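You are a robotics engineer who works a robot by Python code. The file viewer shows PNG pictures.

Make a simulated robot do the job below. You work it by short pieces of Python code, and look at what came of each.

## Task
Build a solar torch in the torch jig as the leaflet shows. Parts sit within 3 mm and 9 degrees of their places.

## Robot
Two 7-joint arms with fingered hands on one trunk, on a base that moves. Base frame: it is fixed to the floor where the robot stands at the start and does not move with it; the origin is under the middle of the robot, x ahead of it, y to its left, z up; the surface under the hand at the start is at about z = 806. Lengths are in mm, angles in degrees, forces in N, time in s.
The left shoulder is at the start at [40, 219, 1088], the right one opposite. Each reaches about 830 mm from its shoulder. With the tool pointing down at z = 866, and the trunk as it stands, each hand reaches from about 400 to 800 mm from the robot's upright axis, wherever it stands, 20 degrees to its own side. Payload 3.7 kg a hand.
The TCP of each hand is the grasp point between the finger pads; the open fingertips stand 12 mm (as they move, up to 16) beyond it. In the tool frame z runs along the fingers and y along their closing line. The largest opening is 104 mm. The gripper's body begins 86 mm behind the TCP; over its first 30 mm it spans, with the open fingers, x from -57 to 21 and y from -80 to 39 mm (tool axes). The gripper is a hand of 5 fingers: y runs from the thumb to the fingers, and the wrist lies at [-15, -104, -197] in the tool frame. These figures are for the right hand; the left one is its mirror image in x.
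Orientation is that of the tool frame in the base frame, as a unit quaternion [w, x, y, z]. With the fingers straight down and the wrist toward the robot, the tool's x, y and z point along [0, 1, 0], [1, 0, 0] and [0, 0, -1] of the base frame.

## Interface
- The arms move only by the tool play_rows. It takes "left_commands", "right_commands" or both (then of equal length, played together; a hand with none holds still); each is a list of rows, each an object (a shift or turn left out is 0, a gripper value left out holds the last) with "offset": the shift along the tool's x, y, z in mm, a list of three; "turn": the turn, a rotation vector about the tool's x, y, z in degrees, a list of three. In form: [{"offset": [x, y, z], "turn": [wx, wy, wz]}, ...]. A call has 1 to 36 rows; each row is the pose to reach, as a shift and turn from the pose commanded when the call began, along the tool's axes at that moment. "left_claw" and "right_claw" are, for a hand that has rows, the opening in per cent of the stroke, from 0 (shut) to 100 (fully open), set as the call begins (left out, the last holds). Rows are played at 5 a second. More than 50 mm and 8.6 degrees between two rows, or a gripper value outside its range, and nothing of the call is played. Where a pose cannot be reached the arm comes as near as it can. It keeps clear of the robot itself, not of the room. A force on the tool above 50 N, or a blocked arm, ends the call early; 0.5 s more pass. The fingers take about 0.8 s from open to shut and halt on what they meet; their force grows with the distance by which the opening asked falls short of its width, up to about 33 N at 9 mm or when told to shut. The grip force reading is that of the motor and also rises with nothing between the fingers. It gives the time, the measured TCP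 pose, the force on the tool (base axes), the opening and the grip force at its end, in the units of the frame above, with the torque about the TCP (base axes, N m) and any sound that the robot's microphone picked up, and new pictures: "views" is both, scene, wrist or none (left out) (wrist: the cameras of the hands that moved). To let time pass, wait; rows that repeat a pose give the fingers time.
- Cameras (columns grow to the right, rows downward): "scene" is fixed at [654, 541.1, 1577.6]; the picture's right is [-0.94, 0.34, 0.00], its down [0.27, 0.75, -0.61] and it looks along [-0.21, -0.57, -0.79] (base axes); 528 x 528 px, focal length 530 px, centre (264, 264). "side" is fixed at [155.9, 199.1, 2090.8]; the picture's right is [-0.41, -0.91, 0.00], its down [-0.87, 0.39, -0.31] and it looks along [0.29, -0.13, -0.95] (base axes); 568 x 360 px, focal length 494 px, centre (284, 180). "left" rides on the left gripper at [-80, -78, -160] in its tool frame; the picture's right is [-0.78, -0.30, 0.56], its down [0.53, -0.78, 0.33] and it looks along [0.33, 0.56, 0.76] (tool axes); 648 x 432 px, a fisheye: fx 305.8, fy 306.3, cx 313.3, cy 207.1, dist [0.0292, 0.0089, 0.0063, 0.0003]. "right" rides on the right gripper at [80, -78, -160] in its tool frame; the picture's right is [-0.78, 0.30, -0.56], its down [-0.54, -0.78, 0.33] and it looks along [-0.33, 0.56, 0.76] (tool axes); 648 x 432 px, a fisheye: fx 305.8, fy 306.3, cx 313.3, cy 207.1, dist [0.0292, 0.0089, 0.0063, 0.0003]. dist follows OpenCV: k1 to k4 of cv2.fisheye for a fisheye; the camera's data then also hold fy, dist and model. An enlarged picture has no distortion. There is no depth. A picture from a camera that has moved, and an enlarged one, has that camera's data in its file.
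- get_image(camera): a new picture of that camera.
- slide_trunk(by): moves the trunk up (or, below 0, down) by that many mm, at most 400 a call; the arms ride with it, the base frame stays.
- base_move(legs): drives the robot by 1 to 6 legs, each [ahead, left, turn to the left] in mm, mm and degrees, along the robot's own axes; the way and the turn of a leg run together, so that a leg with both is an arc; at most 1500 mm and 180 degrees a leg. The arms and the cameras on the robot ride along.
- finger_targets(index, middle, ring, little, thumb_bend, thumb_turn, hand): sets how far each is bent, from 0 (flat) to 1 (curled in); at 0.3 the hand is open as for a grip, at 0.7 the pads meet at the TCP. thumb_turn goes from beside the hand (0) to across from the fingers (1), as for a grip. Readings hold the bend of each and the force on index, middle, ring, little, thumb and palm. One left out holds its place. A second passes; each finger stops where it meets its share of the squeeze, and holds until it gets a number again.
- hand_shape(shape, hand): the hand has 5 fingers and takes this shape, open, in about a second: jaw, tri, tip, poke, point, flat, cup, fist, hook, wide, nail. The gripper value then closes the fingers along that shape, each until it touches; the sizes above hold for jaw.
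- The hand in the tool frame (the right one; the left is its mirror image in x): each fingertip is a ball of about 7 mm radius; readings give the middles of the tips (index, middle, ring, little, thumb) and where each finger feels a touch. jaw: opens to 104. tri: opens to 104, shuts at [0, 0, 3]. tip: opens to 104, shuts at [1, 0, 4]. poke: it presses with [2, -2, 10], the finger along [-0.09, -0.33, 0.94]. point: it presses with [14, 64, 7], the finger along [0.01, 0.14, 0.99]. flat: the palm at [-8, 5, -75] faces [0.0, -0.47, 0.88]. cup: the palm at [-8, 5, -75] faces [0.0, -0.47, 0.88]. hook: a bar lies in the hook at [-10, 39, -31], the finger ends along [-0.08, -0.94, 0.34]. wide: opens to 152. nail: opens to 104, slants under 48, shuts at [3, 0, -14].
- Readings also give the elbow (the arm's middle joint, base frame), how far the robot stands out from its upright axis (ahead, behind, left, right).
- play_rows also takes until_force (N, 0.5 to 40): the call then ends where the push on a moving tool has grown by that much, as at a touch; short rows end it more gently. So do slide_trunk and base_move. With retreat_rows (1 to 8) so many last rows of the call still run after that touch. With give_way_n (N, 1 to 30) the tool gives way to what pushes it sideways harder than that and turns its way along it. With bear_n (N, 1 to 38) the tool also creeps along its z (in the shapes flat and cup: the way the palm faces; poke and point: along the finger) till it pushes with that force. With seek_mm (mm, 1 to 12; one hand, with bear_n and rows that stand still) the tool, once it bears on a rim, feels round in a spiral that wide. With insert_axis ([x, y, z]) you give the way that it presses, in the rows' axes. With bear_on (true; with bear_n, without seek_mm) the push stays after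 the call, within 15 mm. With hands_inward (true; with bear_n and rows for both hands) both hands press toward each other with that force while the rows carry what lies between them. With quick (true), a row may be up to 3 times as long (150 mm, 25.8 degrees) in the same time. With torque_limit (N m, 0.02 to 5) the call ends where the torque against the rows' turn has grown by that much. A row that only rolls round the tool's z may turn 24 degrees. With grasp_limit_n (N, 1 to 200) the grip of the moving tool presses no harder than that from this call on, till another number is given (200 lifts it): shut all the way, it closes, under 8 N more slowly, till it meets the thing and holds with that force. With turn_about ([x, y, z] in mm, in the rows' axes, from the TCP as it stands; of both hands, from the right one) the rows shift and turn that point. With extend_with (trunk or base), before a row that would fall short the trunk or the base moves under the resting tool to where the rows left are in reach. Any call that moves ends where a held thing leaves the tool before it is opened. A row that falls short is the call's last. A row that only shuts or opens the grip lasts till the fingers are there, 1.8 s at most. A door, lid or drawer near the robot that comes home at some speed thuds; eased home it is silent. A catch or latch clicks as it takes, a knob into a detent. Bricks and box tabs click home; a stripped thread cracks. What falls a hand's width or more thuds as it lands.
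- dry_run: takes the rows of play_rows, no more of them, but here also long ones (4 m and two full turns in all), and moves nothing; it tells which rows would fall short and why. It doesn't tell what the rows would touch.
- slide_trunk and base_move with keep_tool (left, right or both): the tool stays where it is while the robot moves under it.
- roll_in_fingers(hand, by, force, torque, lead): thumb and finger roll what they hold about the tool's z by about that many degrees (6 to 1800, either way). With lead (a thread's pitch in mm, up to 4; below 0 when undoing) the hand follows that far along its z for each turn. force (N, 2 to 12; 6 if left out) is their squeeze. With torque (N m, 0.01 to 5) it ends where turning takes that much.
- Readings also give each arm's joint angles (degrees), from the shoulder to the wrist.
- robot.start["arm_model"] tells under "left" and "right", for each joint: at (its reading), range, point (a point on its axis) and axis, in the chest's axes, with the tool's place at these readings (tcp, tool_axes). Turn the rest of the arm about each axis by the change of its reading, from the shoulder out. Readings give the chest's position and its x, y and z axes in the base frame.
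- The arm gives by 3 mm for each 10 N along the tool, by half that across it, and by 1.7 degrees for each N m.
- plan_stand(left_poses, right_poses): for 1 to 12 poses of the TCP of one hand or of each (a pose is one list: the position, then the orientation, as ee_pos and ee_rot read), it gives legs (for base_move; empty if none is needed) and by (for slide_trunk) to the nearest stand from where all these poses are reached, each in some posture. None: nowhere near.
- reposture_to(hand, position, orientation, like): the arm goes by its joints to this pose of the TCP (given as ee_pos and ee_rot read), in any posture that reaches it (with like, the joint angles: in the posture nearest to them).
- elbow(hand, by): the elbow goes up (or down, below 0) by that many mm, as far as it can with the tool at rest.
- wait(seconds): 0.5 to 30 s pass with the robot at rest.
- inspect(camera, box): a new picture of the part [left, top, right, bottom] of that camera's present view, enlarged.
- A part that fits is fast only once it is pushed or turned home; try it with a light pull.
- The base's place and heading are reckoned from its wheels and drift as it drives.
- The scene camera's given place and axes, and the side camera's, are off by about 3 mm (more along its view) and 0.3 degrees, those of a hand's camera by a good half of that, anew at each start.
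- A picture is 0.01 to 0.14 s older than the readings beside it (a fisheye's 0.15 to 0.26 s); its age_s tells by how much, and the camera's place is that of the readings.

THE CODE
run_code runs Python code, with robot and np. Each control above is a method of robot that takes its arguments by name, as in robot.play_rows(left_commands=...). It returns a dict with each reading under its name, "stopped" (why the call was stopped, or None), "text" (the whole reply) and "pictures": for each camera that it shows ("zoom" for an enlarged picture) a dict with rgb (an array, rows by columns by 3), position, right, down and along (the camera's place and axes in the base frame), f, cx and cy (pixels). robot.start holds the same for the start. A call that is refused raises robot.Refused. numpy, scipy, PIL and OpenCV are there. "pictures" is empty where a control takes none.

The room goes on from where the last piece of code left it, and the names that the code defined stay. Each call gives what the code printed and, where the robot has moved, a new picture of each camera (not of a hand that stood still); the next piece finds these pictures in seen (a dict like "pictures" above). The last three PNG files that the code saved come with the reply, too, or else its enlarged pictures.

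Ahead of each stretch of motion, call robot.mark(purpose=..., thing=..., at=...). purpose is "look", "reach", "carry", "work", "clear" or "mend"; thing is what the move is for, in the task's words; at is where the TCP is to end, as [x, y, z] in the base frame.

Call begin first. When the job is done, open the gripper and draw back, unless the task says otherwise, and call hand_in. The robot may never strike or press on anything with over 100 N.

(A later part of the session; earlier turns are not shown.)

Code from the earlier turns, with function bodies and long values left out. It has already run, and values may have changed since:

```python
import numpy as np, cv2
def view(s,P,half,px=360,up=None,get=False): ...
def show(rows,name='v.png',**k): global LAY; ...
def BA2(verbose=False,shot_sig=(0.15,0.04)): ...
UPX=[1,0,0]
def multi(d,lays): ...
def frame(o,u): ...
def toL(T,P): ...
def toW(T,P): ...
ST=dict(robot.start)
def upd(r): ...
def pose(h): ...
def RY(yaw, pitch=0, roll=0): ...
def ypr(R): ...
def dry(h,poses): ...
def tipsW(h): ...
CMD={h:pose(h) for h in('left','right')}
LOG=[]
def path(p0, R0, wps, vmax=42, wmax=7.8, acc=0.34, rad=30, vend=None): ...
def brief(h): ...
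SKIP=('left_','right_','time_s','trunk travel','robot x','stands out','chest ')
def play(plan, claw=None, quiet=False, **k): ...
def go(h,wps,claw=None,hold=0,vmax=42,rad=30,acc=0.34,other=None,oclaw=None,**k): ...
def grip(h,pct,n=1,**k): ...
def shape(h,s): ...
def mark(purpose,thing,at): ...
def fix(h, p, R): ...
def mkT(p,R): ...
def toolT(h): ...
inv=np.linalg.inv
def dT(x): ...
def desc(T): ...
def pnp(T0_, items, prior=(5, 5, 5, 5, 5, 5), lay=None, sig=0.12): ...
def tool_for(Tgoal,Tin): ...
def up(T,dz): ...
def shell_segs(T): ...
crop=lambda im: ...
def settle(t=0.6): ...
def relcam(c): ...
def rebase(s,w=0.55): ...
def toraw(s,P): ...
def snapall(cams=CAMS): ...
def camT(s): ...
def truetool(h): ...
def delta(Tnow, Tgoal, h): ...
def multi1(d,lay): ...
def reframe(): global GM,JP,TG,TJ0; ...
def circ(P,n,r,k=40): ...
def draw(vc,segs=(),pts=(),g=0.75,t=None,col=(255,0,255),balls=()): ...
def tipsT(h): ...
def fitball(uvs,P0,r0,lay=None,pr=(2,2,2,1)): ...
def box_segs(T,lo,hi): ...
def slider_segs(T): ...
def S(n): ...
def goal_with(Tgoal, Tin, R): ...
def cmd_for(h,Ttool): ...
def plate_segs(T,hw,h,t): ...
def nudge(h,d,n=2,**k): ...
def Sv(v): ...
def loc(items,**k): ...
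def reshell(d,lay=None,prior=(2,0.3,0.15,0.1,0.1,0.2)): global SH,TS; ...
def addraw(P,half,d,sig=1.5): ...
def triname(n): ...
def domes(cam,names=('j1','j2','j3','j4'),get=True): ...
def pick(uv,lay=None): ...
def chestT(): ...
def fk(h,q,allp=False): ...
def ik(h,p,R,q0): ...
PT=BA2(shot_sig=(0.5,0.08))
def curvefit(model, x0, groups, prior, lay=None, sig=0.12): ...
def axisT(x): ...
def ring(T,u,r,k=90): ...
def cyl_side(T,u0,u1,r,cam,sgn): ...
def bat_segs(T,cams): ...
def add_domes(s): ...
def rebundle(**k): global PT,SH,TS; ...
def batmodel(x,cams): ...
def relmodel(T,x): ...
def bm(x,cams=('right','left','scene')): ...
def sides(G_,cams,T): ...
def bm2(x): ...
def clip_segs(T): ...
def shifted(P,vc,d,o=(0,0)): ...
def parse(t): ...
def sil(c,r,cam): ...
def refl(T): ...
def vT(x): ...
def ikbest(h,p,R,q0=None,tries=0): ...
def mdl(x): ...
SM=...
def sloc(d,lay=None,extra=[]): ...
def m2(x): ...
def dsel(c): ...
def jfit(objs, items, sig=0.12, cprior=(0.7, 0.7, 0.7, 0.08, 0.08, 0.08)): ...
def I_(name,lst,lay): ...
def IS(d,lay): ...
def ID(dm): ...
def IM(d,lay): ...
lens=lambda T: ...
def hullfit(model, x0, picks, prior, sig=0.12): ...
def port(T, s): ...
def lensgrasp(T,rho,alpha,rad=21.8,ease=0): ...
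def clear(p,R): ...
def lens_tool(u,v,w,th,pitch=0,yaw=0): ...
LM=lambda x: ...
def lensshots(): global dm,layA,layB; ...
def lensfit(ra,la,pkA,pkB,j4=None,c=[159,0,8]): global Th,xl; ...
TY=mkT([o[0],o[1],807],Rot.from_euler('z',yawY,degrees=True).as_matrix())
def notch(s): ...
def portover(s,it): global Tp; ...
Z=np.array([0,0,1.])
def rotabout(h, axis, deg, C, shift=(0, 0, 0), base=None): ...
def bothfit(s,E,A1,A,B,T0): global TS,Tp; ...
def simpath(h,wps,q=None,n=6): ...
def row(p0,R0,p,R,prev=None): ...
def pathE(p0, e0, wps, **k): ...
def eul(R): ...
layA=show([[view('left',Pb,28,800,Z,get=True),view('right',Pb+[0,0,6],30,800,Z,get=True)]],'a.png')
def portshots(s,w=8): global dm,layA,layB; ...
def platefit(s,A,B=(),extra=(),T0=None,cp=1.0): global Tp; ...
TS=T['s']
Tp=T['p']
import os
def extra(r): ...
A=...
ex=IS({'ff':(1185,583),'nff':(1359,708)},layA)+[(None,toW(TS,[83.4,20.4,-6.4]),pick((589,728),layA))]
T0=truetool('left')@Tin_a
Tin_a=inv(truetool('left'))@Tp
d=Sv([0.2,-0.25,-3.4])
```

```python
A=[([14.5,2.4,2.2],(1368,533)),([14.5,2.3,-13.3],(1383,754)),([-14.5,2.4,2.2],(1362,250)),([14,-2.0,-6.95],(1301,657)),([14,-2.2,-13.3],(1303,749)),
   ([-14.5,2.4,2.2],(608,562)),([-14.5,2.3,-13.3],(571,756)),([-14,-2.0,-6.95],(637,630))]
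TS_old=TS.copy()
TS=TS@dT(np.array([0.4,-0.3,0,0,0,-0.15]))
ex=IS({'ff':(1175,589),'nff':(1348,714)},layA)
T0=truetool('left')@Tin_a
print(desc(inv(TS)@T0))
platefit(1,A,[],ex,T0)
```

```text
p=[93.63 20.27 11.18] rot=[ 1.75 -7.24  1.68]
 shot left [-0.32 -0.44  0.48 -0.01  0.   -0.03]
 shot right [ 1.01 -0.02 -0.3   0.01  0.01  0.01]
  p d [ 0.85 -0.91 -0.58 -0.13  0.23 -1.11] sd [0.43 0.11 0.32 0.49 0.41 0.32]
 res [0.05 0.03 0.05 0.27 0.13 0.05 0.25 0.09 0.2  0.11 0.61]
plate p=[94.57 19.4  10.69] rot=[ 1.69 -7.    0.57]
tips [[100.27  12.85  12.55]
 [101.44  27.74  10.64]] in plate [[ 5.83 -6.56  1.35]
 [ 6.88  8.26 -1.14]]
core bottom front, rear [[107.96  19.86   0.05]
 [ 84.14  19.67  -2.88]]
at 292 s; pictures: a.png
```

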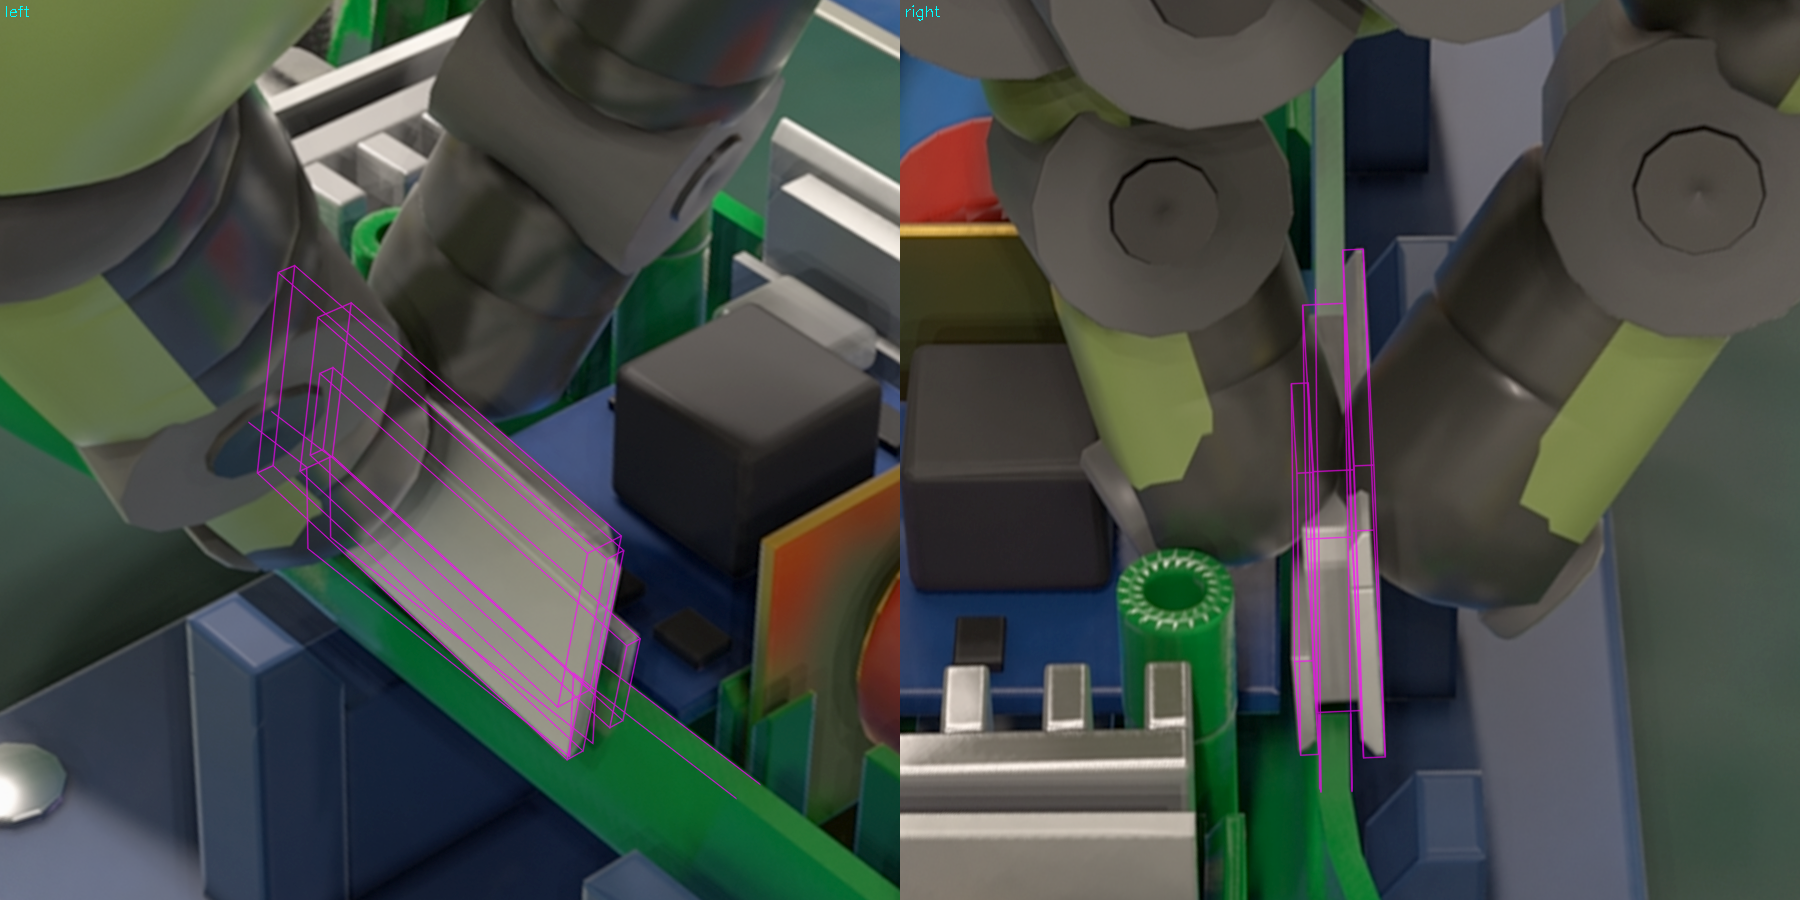

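```python
p0,R0=CMD['left']
ds=[(-0.7,0.05,-0.2),(-1.4,0.1,-0.8),(-1.9,0.15,-1.6),(-2.3,0.2,-2.4),(-2.6,0.2,-3.0),(-2.6,0.2,-3.0)]
mark('carry','far port plate',p0+Sv(ds[-1]))
r=play({'left':[(p0+Sv(d),R0) for d in ds]},until_force=2.5)
portshots(1)
```

```text
left p=[453.5  16.5 853.5] ypr=[-177.09  -12.07   16.56] F=[-0.1 -0.4  1.4] gap=0.0 grip=4.9 ff=[4.4, 0.0, 0.1, 0.1, 4.6, 0.0] err [-0.67 -1.03 -1.16]
  t 293.2 stopped: None | left_touch: [[-1.4, 2.1, 5.7], -, -, -, [-0.9, -1.2, 3.7]] | left joints allow a turn about the tool's z of: [40.0, -120.0]
right domes []
left domes [('j1', [-0.86, 0.01])]
at 293 s; pictures: scene, left, side, a.png, b.png
```

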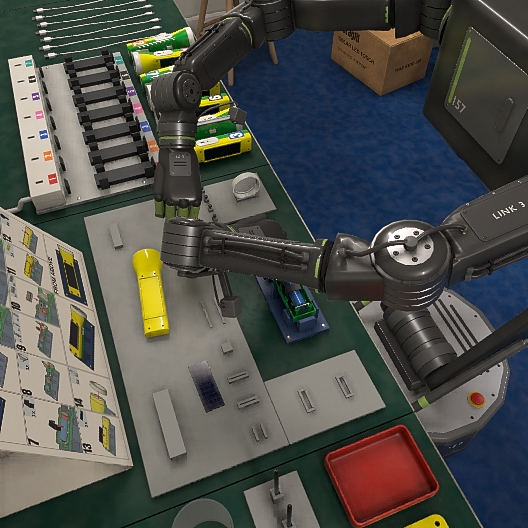

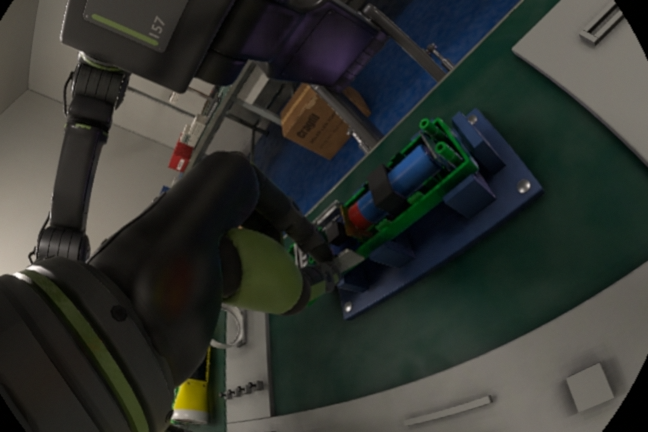

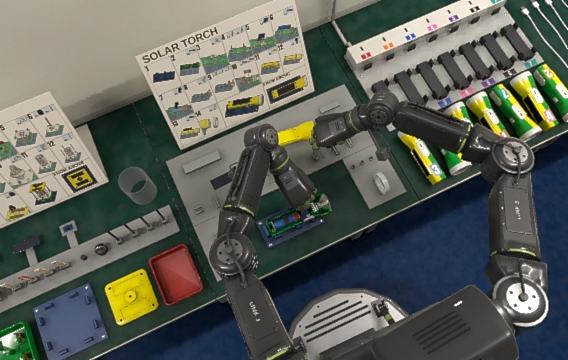

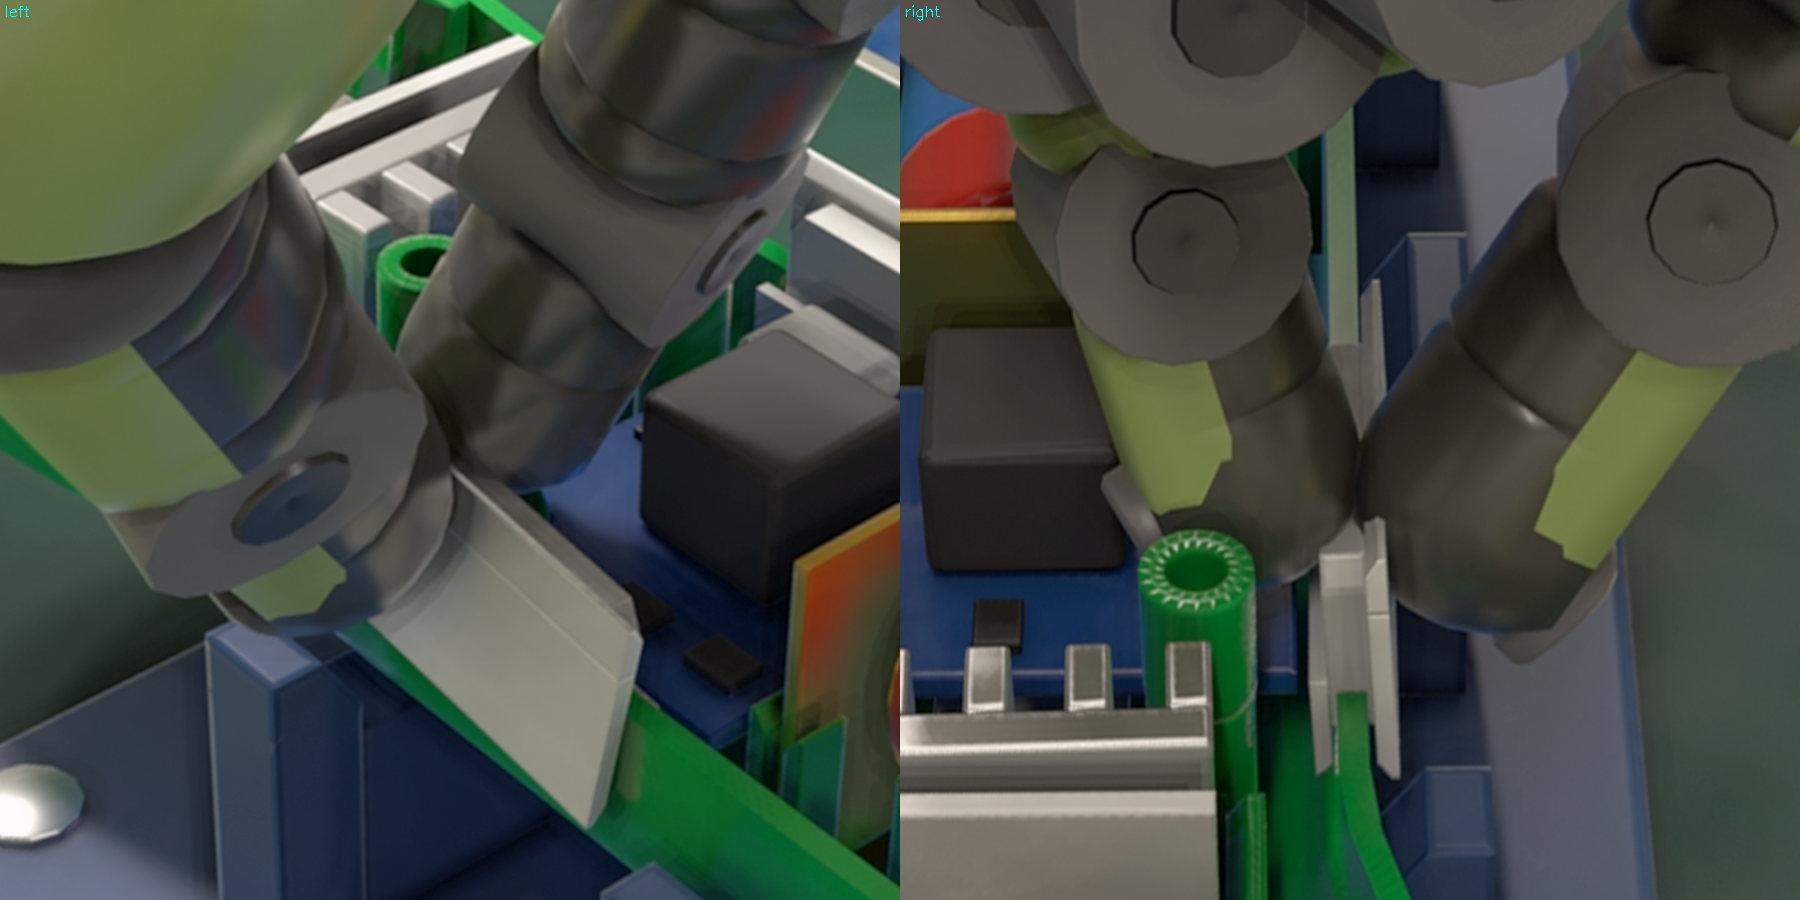

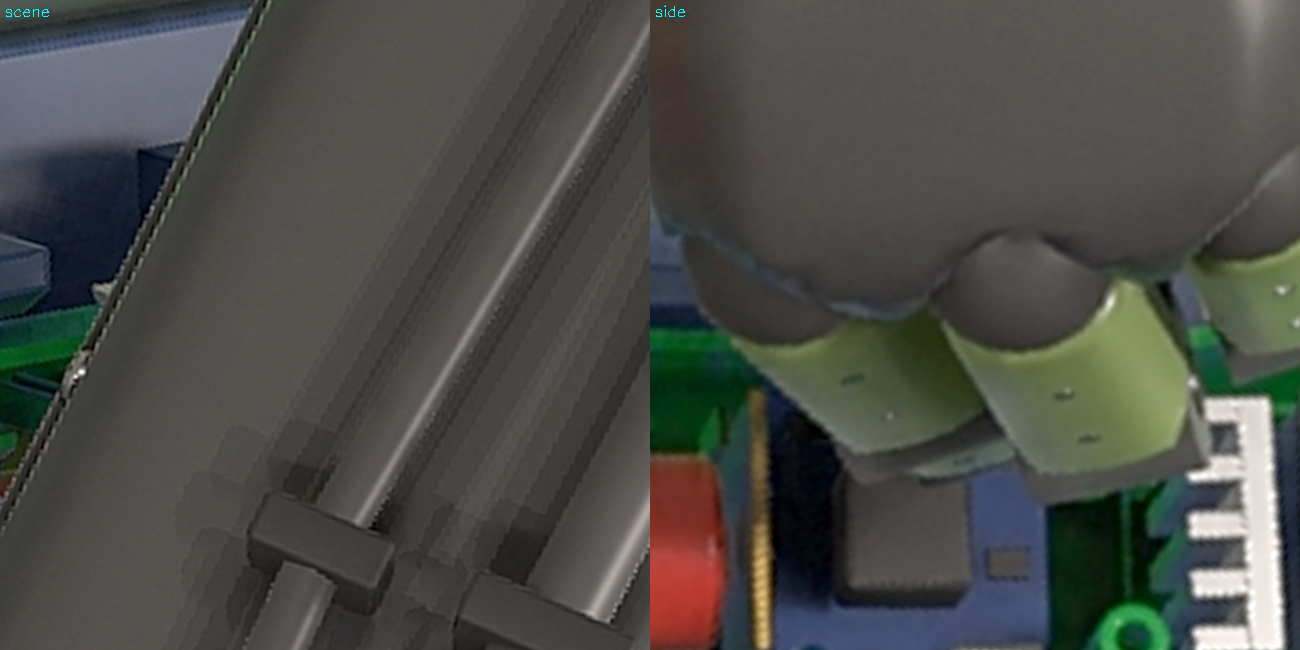

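```python
p0,R0=CMD['left']
ds=[(-0.2,0.3,0),(-0.3,0.8,0.2),(-0.3,1.0,1.2),(-0.3,1.0,4),(-0.3,1.0,9),(-0.3,1.0,14)]
mark('clear','far port plate',p0+Sv(ds[-1]))
r=play({'left':[(p0+Sv(d),R0) for d in ds]},{'left':6.5})
portshots(1,4)
```

```text
left p=[456.1  17.8 868.6] ypr=[-177.09  -12.07   16.56] F=[0.5 0.3 1. ] gap=4.7 grip=0.1 ff=[0.1, 0.1, 0.0, 0.0, 0.0, 0.1] err [ 1.11 -0.12 -0.07]
  t 295.5 stopped: None | left joints allow a turn about the tool's z of: [40.0, -120.0]
right domes []
left domes [('j1', [-0.46, 0.03])]
at 296 s; pictures: scene, left, side, a.png, b.png
```

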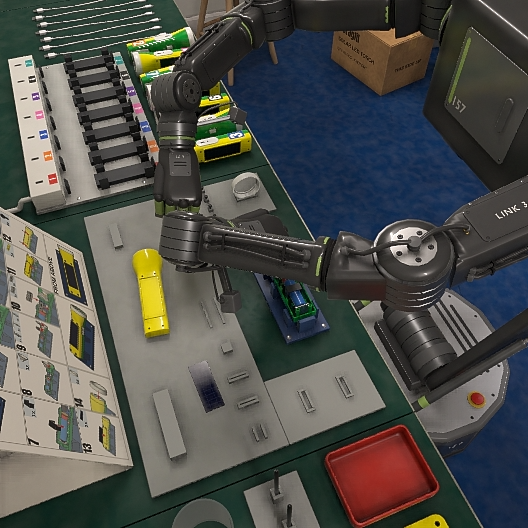

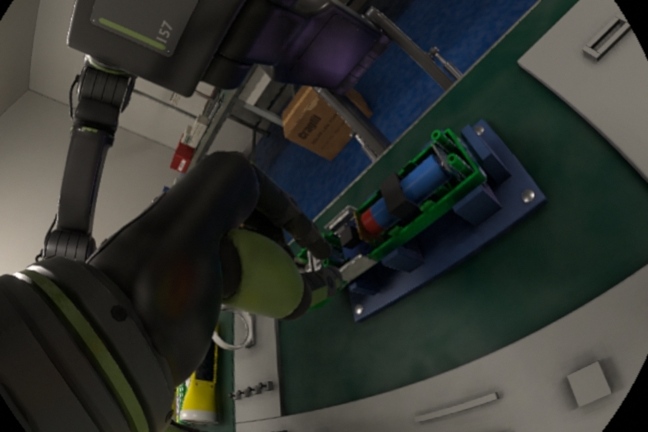

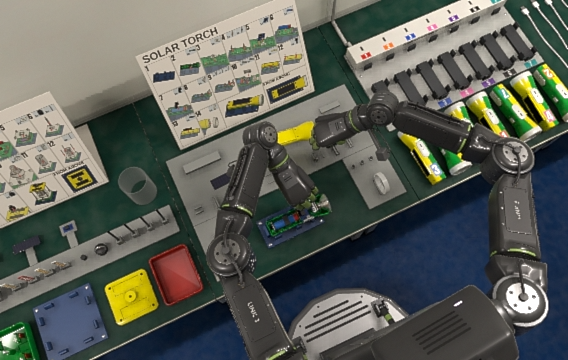

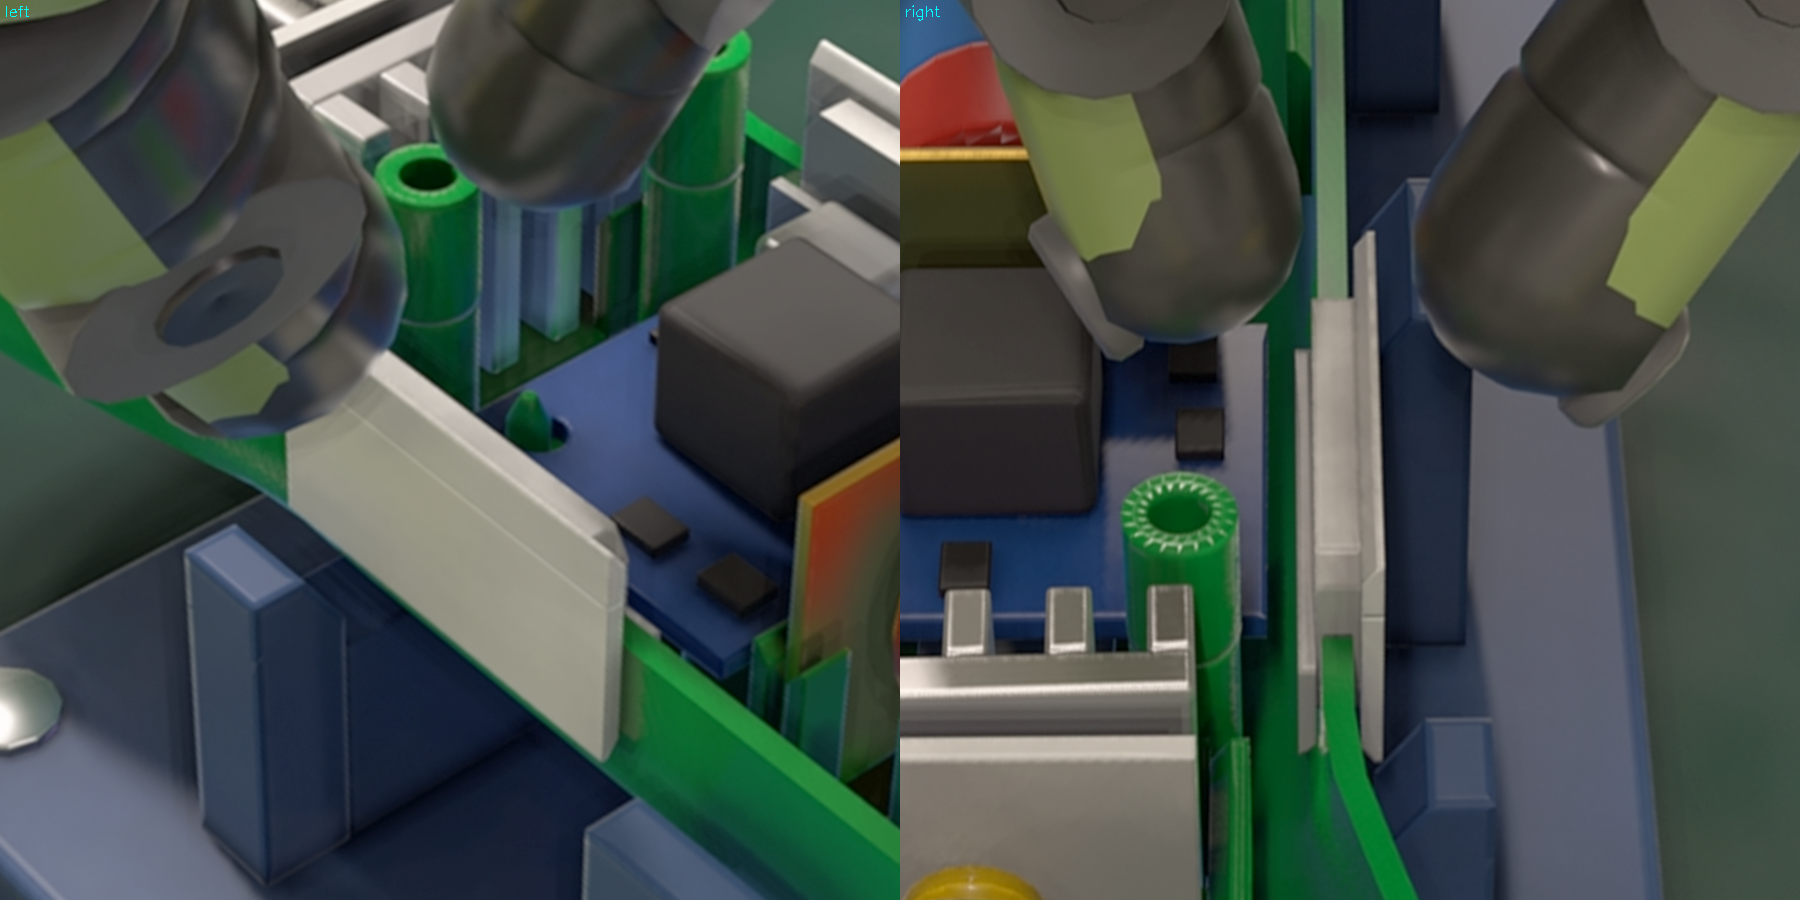

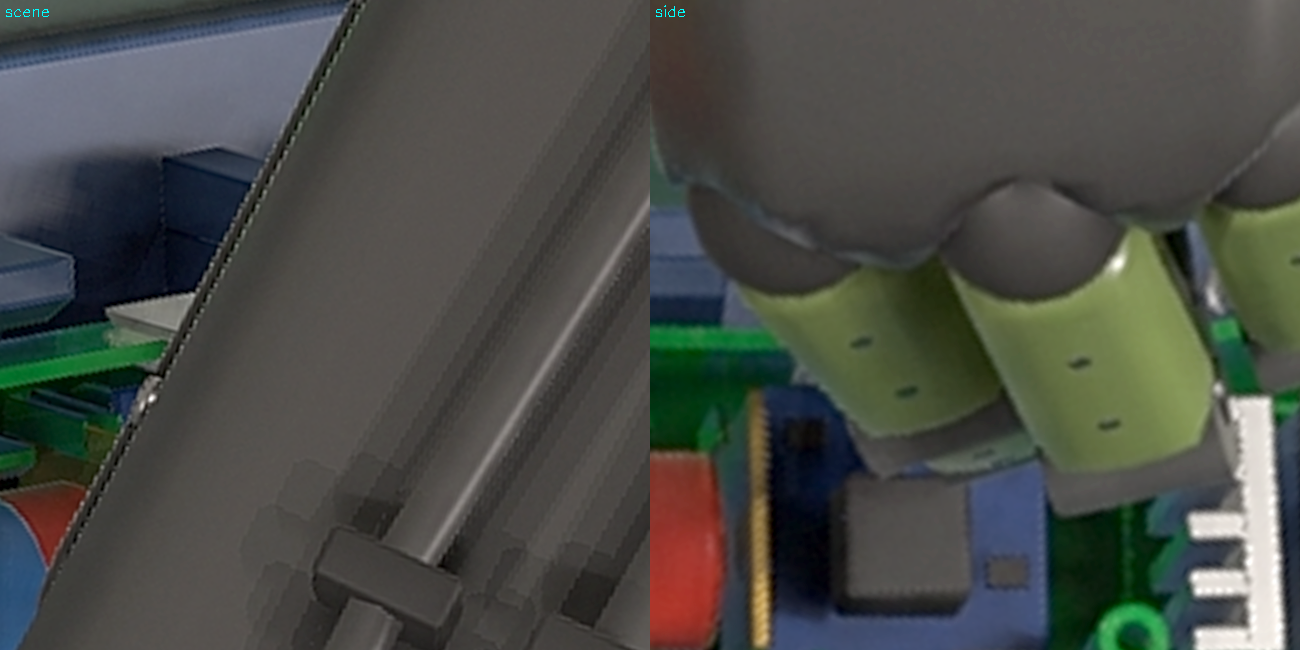

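```python
A=[([14.5,2.4,2.2],(1381,568)),([14.5,2.3,-13.3],(1381,760)),([-14.5,2.4,2.2],(1372,232)),([14,-2.0,-6.95],(1301,669)),([14,-2.2,-13.3],(1301,752)),
   ([-14.5,2.4,2.2],(612,553)),([-14.5,2.3,-13.3],(604,759)),([-14,-2.0,-6.95],(660,634)),([14.5,2.3,-13.3],(289,503))]
layE=show([[view('left',toW(TS,[0,0,8]),26,650,Z,get=True),view('scene',toW(TS,[0,0,8]),26,650,UPX,get=True),view('side',toW(TS,[0,0,8]),26,650,UPX,get=True)],
 [view('right',toW(TS,[150,0,0]),36,650,Z,get=True),view('right',toW(TS,[96,-12,5]),26,650,Z,get=True),view('side',toW(TS,[140,0,0]),40,650,UPX,get=True)]],'e.png')
print(sorted(f for f in os.listdir('.') if f.endswith('.png')))
```

```text
['a.png', 'b.png', 'c.png', 'e.png', 'l1.png', 'l2.png', 'l3.png', 'leaf.png', 'raw.png', 'v.png', 'v2.png']
at 296 s; pictures: e.png
```

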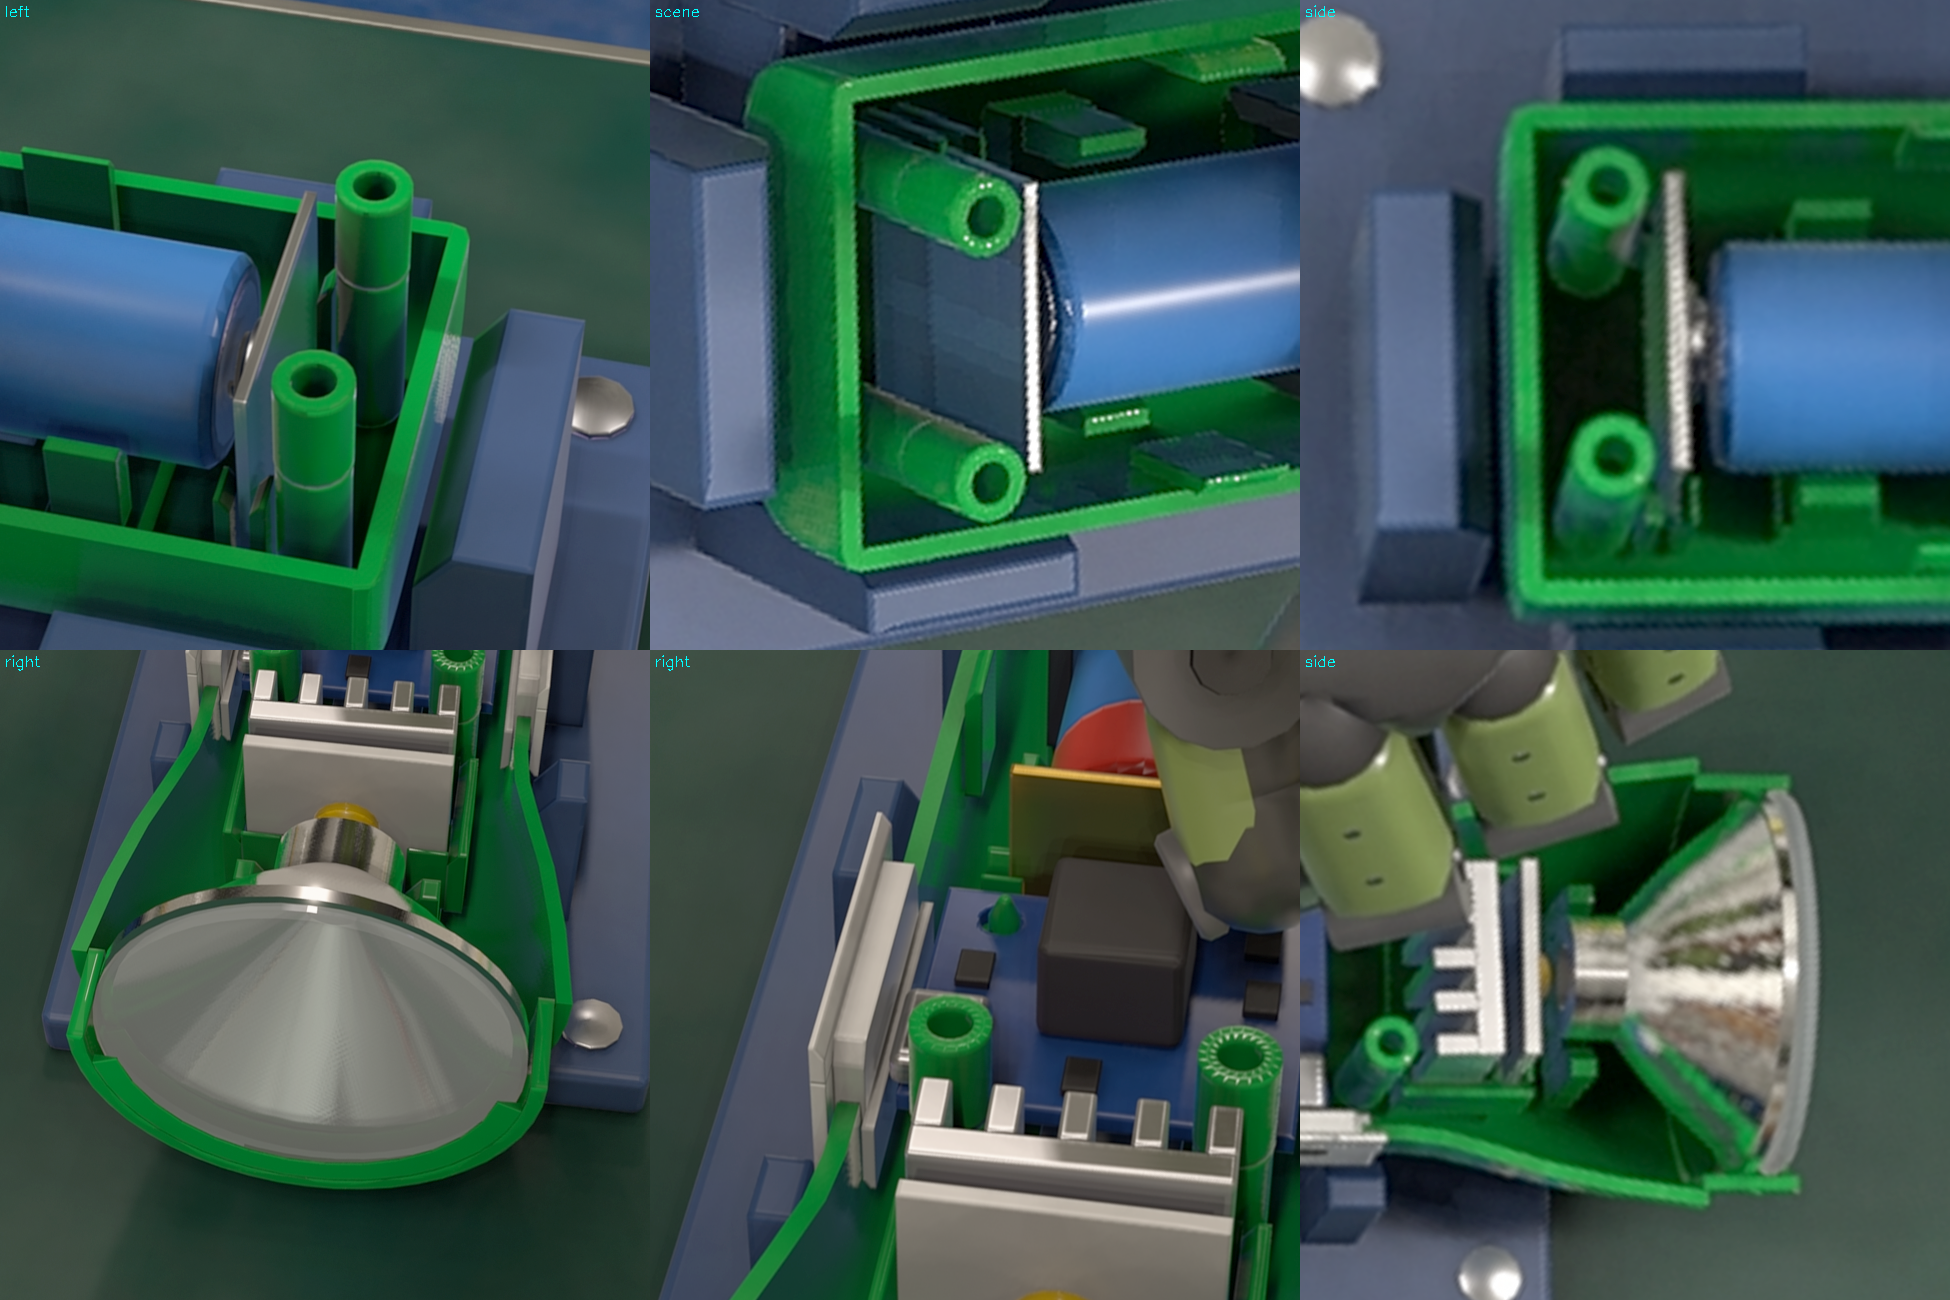

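```python
E={'rf':[(313,378),(985,214),(1609,182)],'rn':[(374,185),(989,480),(1612,453)],'fn':[(950,1020),(1391,1041)],'ff':[(1239,1054)]}
A1={'ff':[(1179,513),(427,174)],'nff':[(1353,636)]}
Tin_a=inv(truetool('left'))@Tp
bothfit(1,E,A1,A,[],TS@dT(np.array([95.75,19.6,6.1,0,0,0.])))
print(SM)
```

```text
shot left [ 0.72  0.13  0.68  0.03 -0.07  0.09]
 shot right [ 0.8   0.06 -0.24  0.03  0.02 -0.01]
  s d [-1.5  -0.52  0.54 -0.42  0.18  0.09] sd [0.07 0.09 0.16 0.28 0.11 0.07]
  p d [-1.45 -0.41 -0.47 -0.52  0.39  0.46] sd [0.12 0.13 0.25 0.42 0.28 0.24]
 res [0.25 0.18 0.1  0.2  0.13 0.13 0.13 0.16 0.06 0.1  0.14 0.09 0.06 0.12 0.13 0.19 0.44 0.09 0.05 0.1  0.2  0.07]
shell p=[431.42 116.47 842.71] rot=[  0.13  -0.32 -88.77] 
plate p=[95.81 19.53  5.54] rot=[-0.1   0.2   0.37]
tips [[100.03  10.77  22.65]
 [ 99.48  31.49  20.02]]
core bottom f,r; inner flange r,f [[107.76  19.58  -6.7 ]
 [ 83.77  19.43  -6.61]
 [ 81.77  17.61  -8.05]
 [109.77  17.8   -8.15]]
in-hand change p=[-0.99  0.08 -4.26] rot=[-2.16  7.5  -0.04]
{'rf': (0, 11, 12.05), 'rn': (0, -11, 12.05), 'ff': (110.3, 11, 12.05), 'fn': (110.3, -11, 12.05), 'hf': (151.1, 28, 0), 'hn': (151.1, -28, 0), 'tf': (162.7, 26, 0), 'tn': (162.7, -26, 0), 'nnr': (83.4, -20.4, 0), 'nnf': (108.1, -20.4, 0), 'nfr': (83.4, 20.4, 0), 'nff': (108.1, 20.4, 0)}
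at 296 s; pictures: a.png
```

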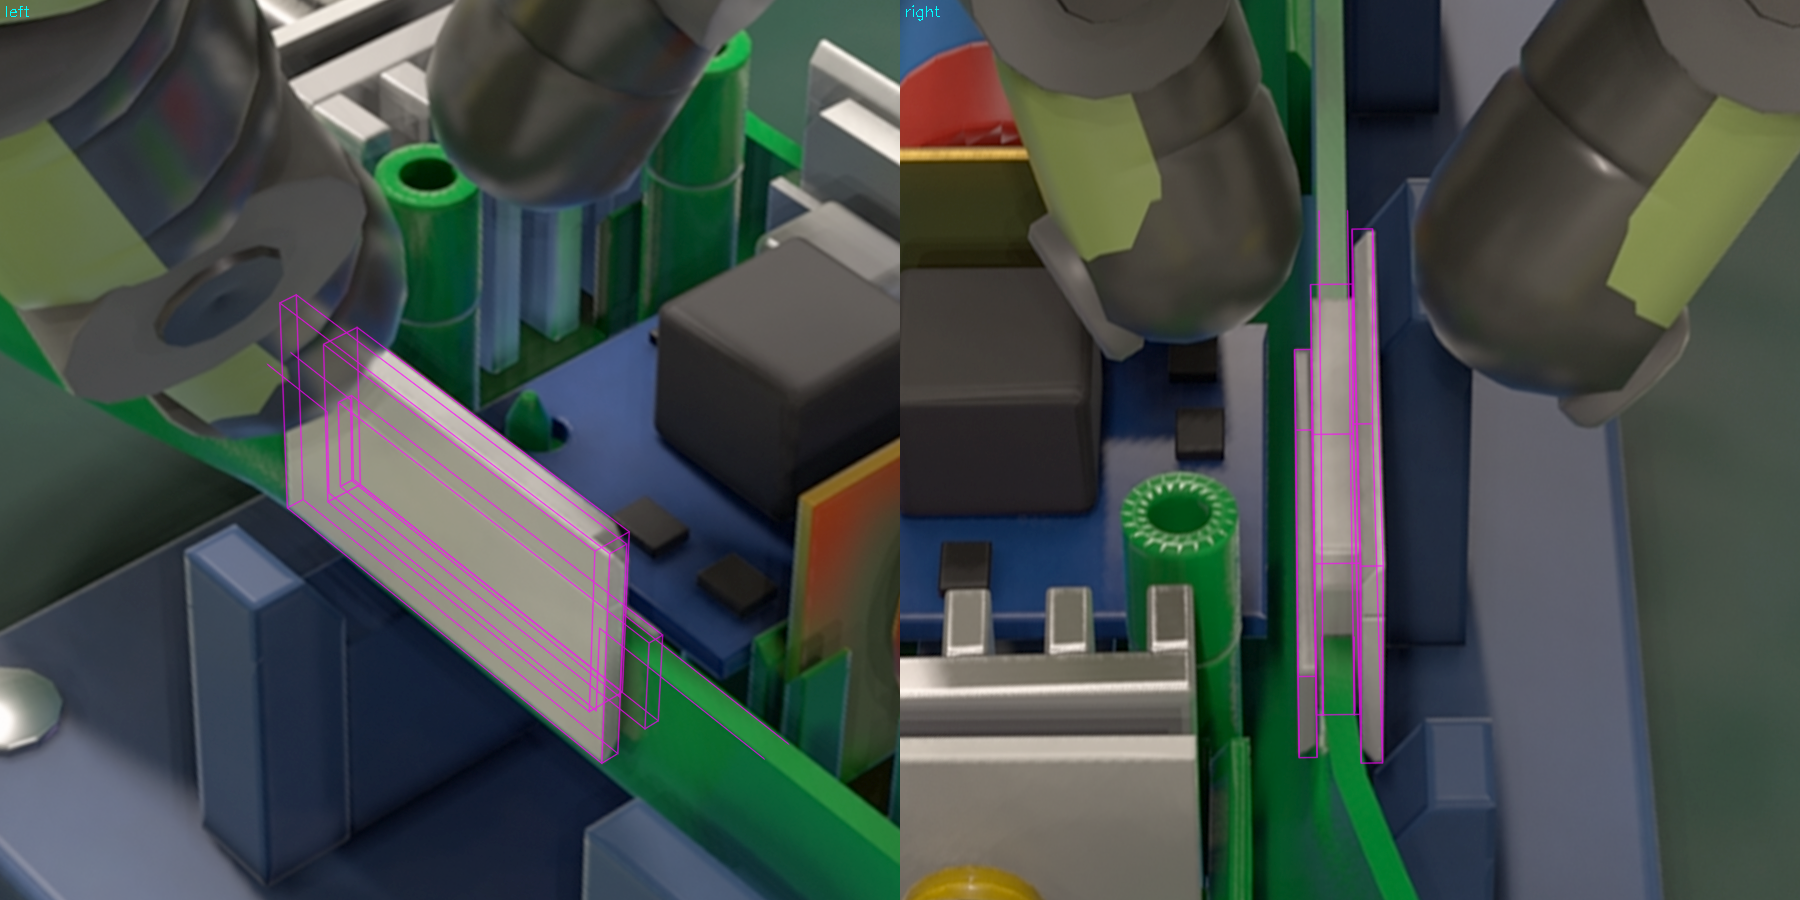

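View /workdir/runs/start0/leaf.png

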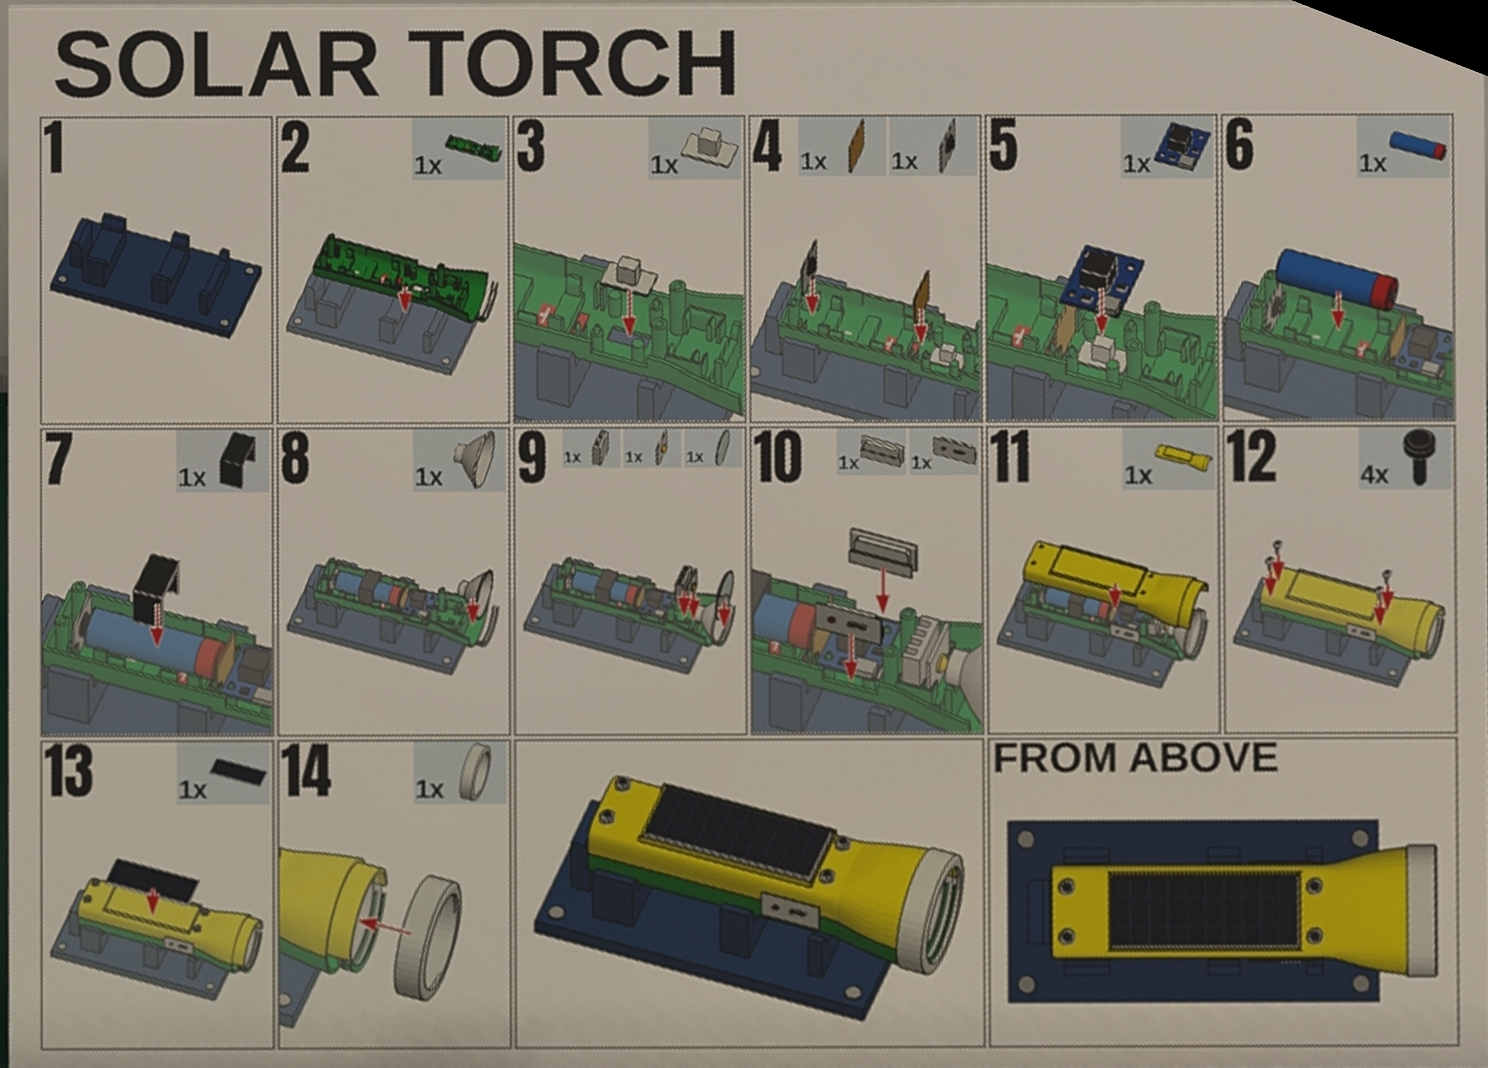

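```python
import re
seen_=set()
for t in LOG:
    for h in ('left','right'):
        m=re.search(h+r'_shape: (\w+)',t); g=re.search(h+r'_finger_gap: ([\d.\-]+)',t); f=re.search(h+r'_fingertips: (.*)',t)
        if m and g and f:
            k=(m.group(1),int(float(g.group(1))//6))
            if k not in seen_ and (m.group(1)!='tip' or float(g.group(1))>30): seen_.add(k); print(h,m.group(1),g.group(1),f.group(1)[:150])
print({k:np.round(v,1).tolist() for k,v in PT.items() if k[0] in 'ry'})
snapall()
rows=[[view(c,[503,-200,815],60,620,UPX,get=True) for c in ('scene','side','right')],[view(c,toW(TY,[80,0,10]),100,620,UPX,get=True) for c in ('scene','side','right')]]
lay=show(rows,'a.png')
```

```text
left tri 65.4 [[-8.3, 40.4, 4.1], [9.0, 40.1, 4.2], [25.6, -7.2, -55.8], [36.0, -8.3, -61.7], [0.3, -39.8, 3.0]]
right jaw 103.3 [[5.7, 58.5, 3.0], [-10.7, 58.8, 4.3], [-27.4, 59.9, -0.5], [-43.0, 57.1, -19.2], [0.4, -58.8, 2.3]]
left tri 35.1 [[-9.3, 23.8, 3.5], [8.5, 23.7, 3.7], [24.6, -6.5, -57.7], [36.0, -8.0, -62.7], [0.6, -27.0, 3.3]]
left tip 36.5 [[0.4, 25.4, 3.3], [8.8, -3.5, -46.6], [25.6, -7.6, -55.9], [36.3, -7.9, -61.8], [0.0, -26.4, 3.1]]
right tip 58.5 [[0.5, 35.7, 4.3], [-7.3, -3.9, -48.0], [-25.5, -7.2, -56.4], [-36.5, -7.3, -61.6], [0.1, -38.4, 3.5]]
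left tip 35.4 [[0.2, 26.3, 3.5], [9.0, -2.4, -51.2], [25.0, -7.0, -59.5], [36.8, -6.7, -65.0], [0.1, -25.2, 3.7]]
left fingers 4.9 [[-1.7, 6.8, 4.1], [7.5, -1.7, -59.7], [24.7, -3.5, -66.0], [35.6, -5.4, -70.6], [0.8, -12.8, 3.1]]
{'r1': [503.4, -159.1, 820.3], 'r2': [504.2, -187.2, 820.1], 'r3': [504.8, -214.9, 820.0], 'r4': [505.4, -242.8, 819.9], 'y_rf': [676.8, 51.5, 823.7], 'y_rn': [654.9, 53.4, 823.4], 'y_ff': [665.7, -58.5, 823.6], 'y_fn': [643.9, -56.5, 823.2], 'yf_rf': [681.2, 32.2, 825.5], 'yf_rn': [646.2, 35.6, 825.4], 'yf_ff': [672.4, -53.6, 825.5], 'yf_fn': [637.9, -50.3, 824.6]}
at 296 s; pictures: a.png
```

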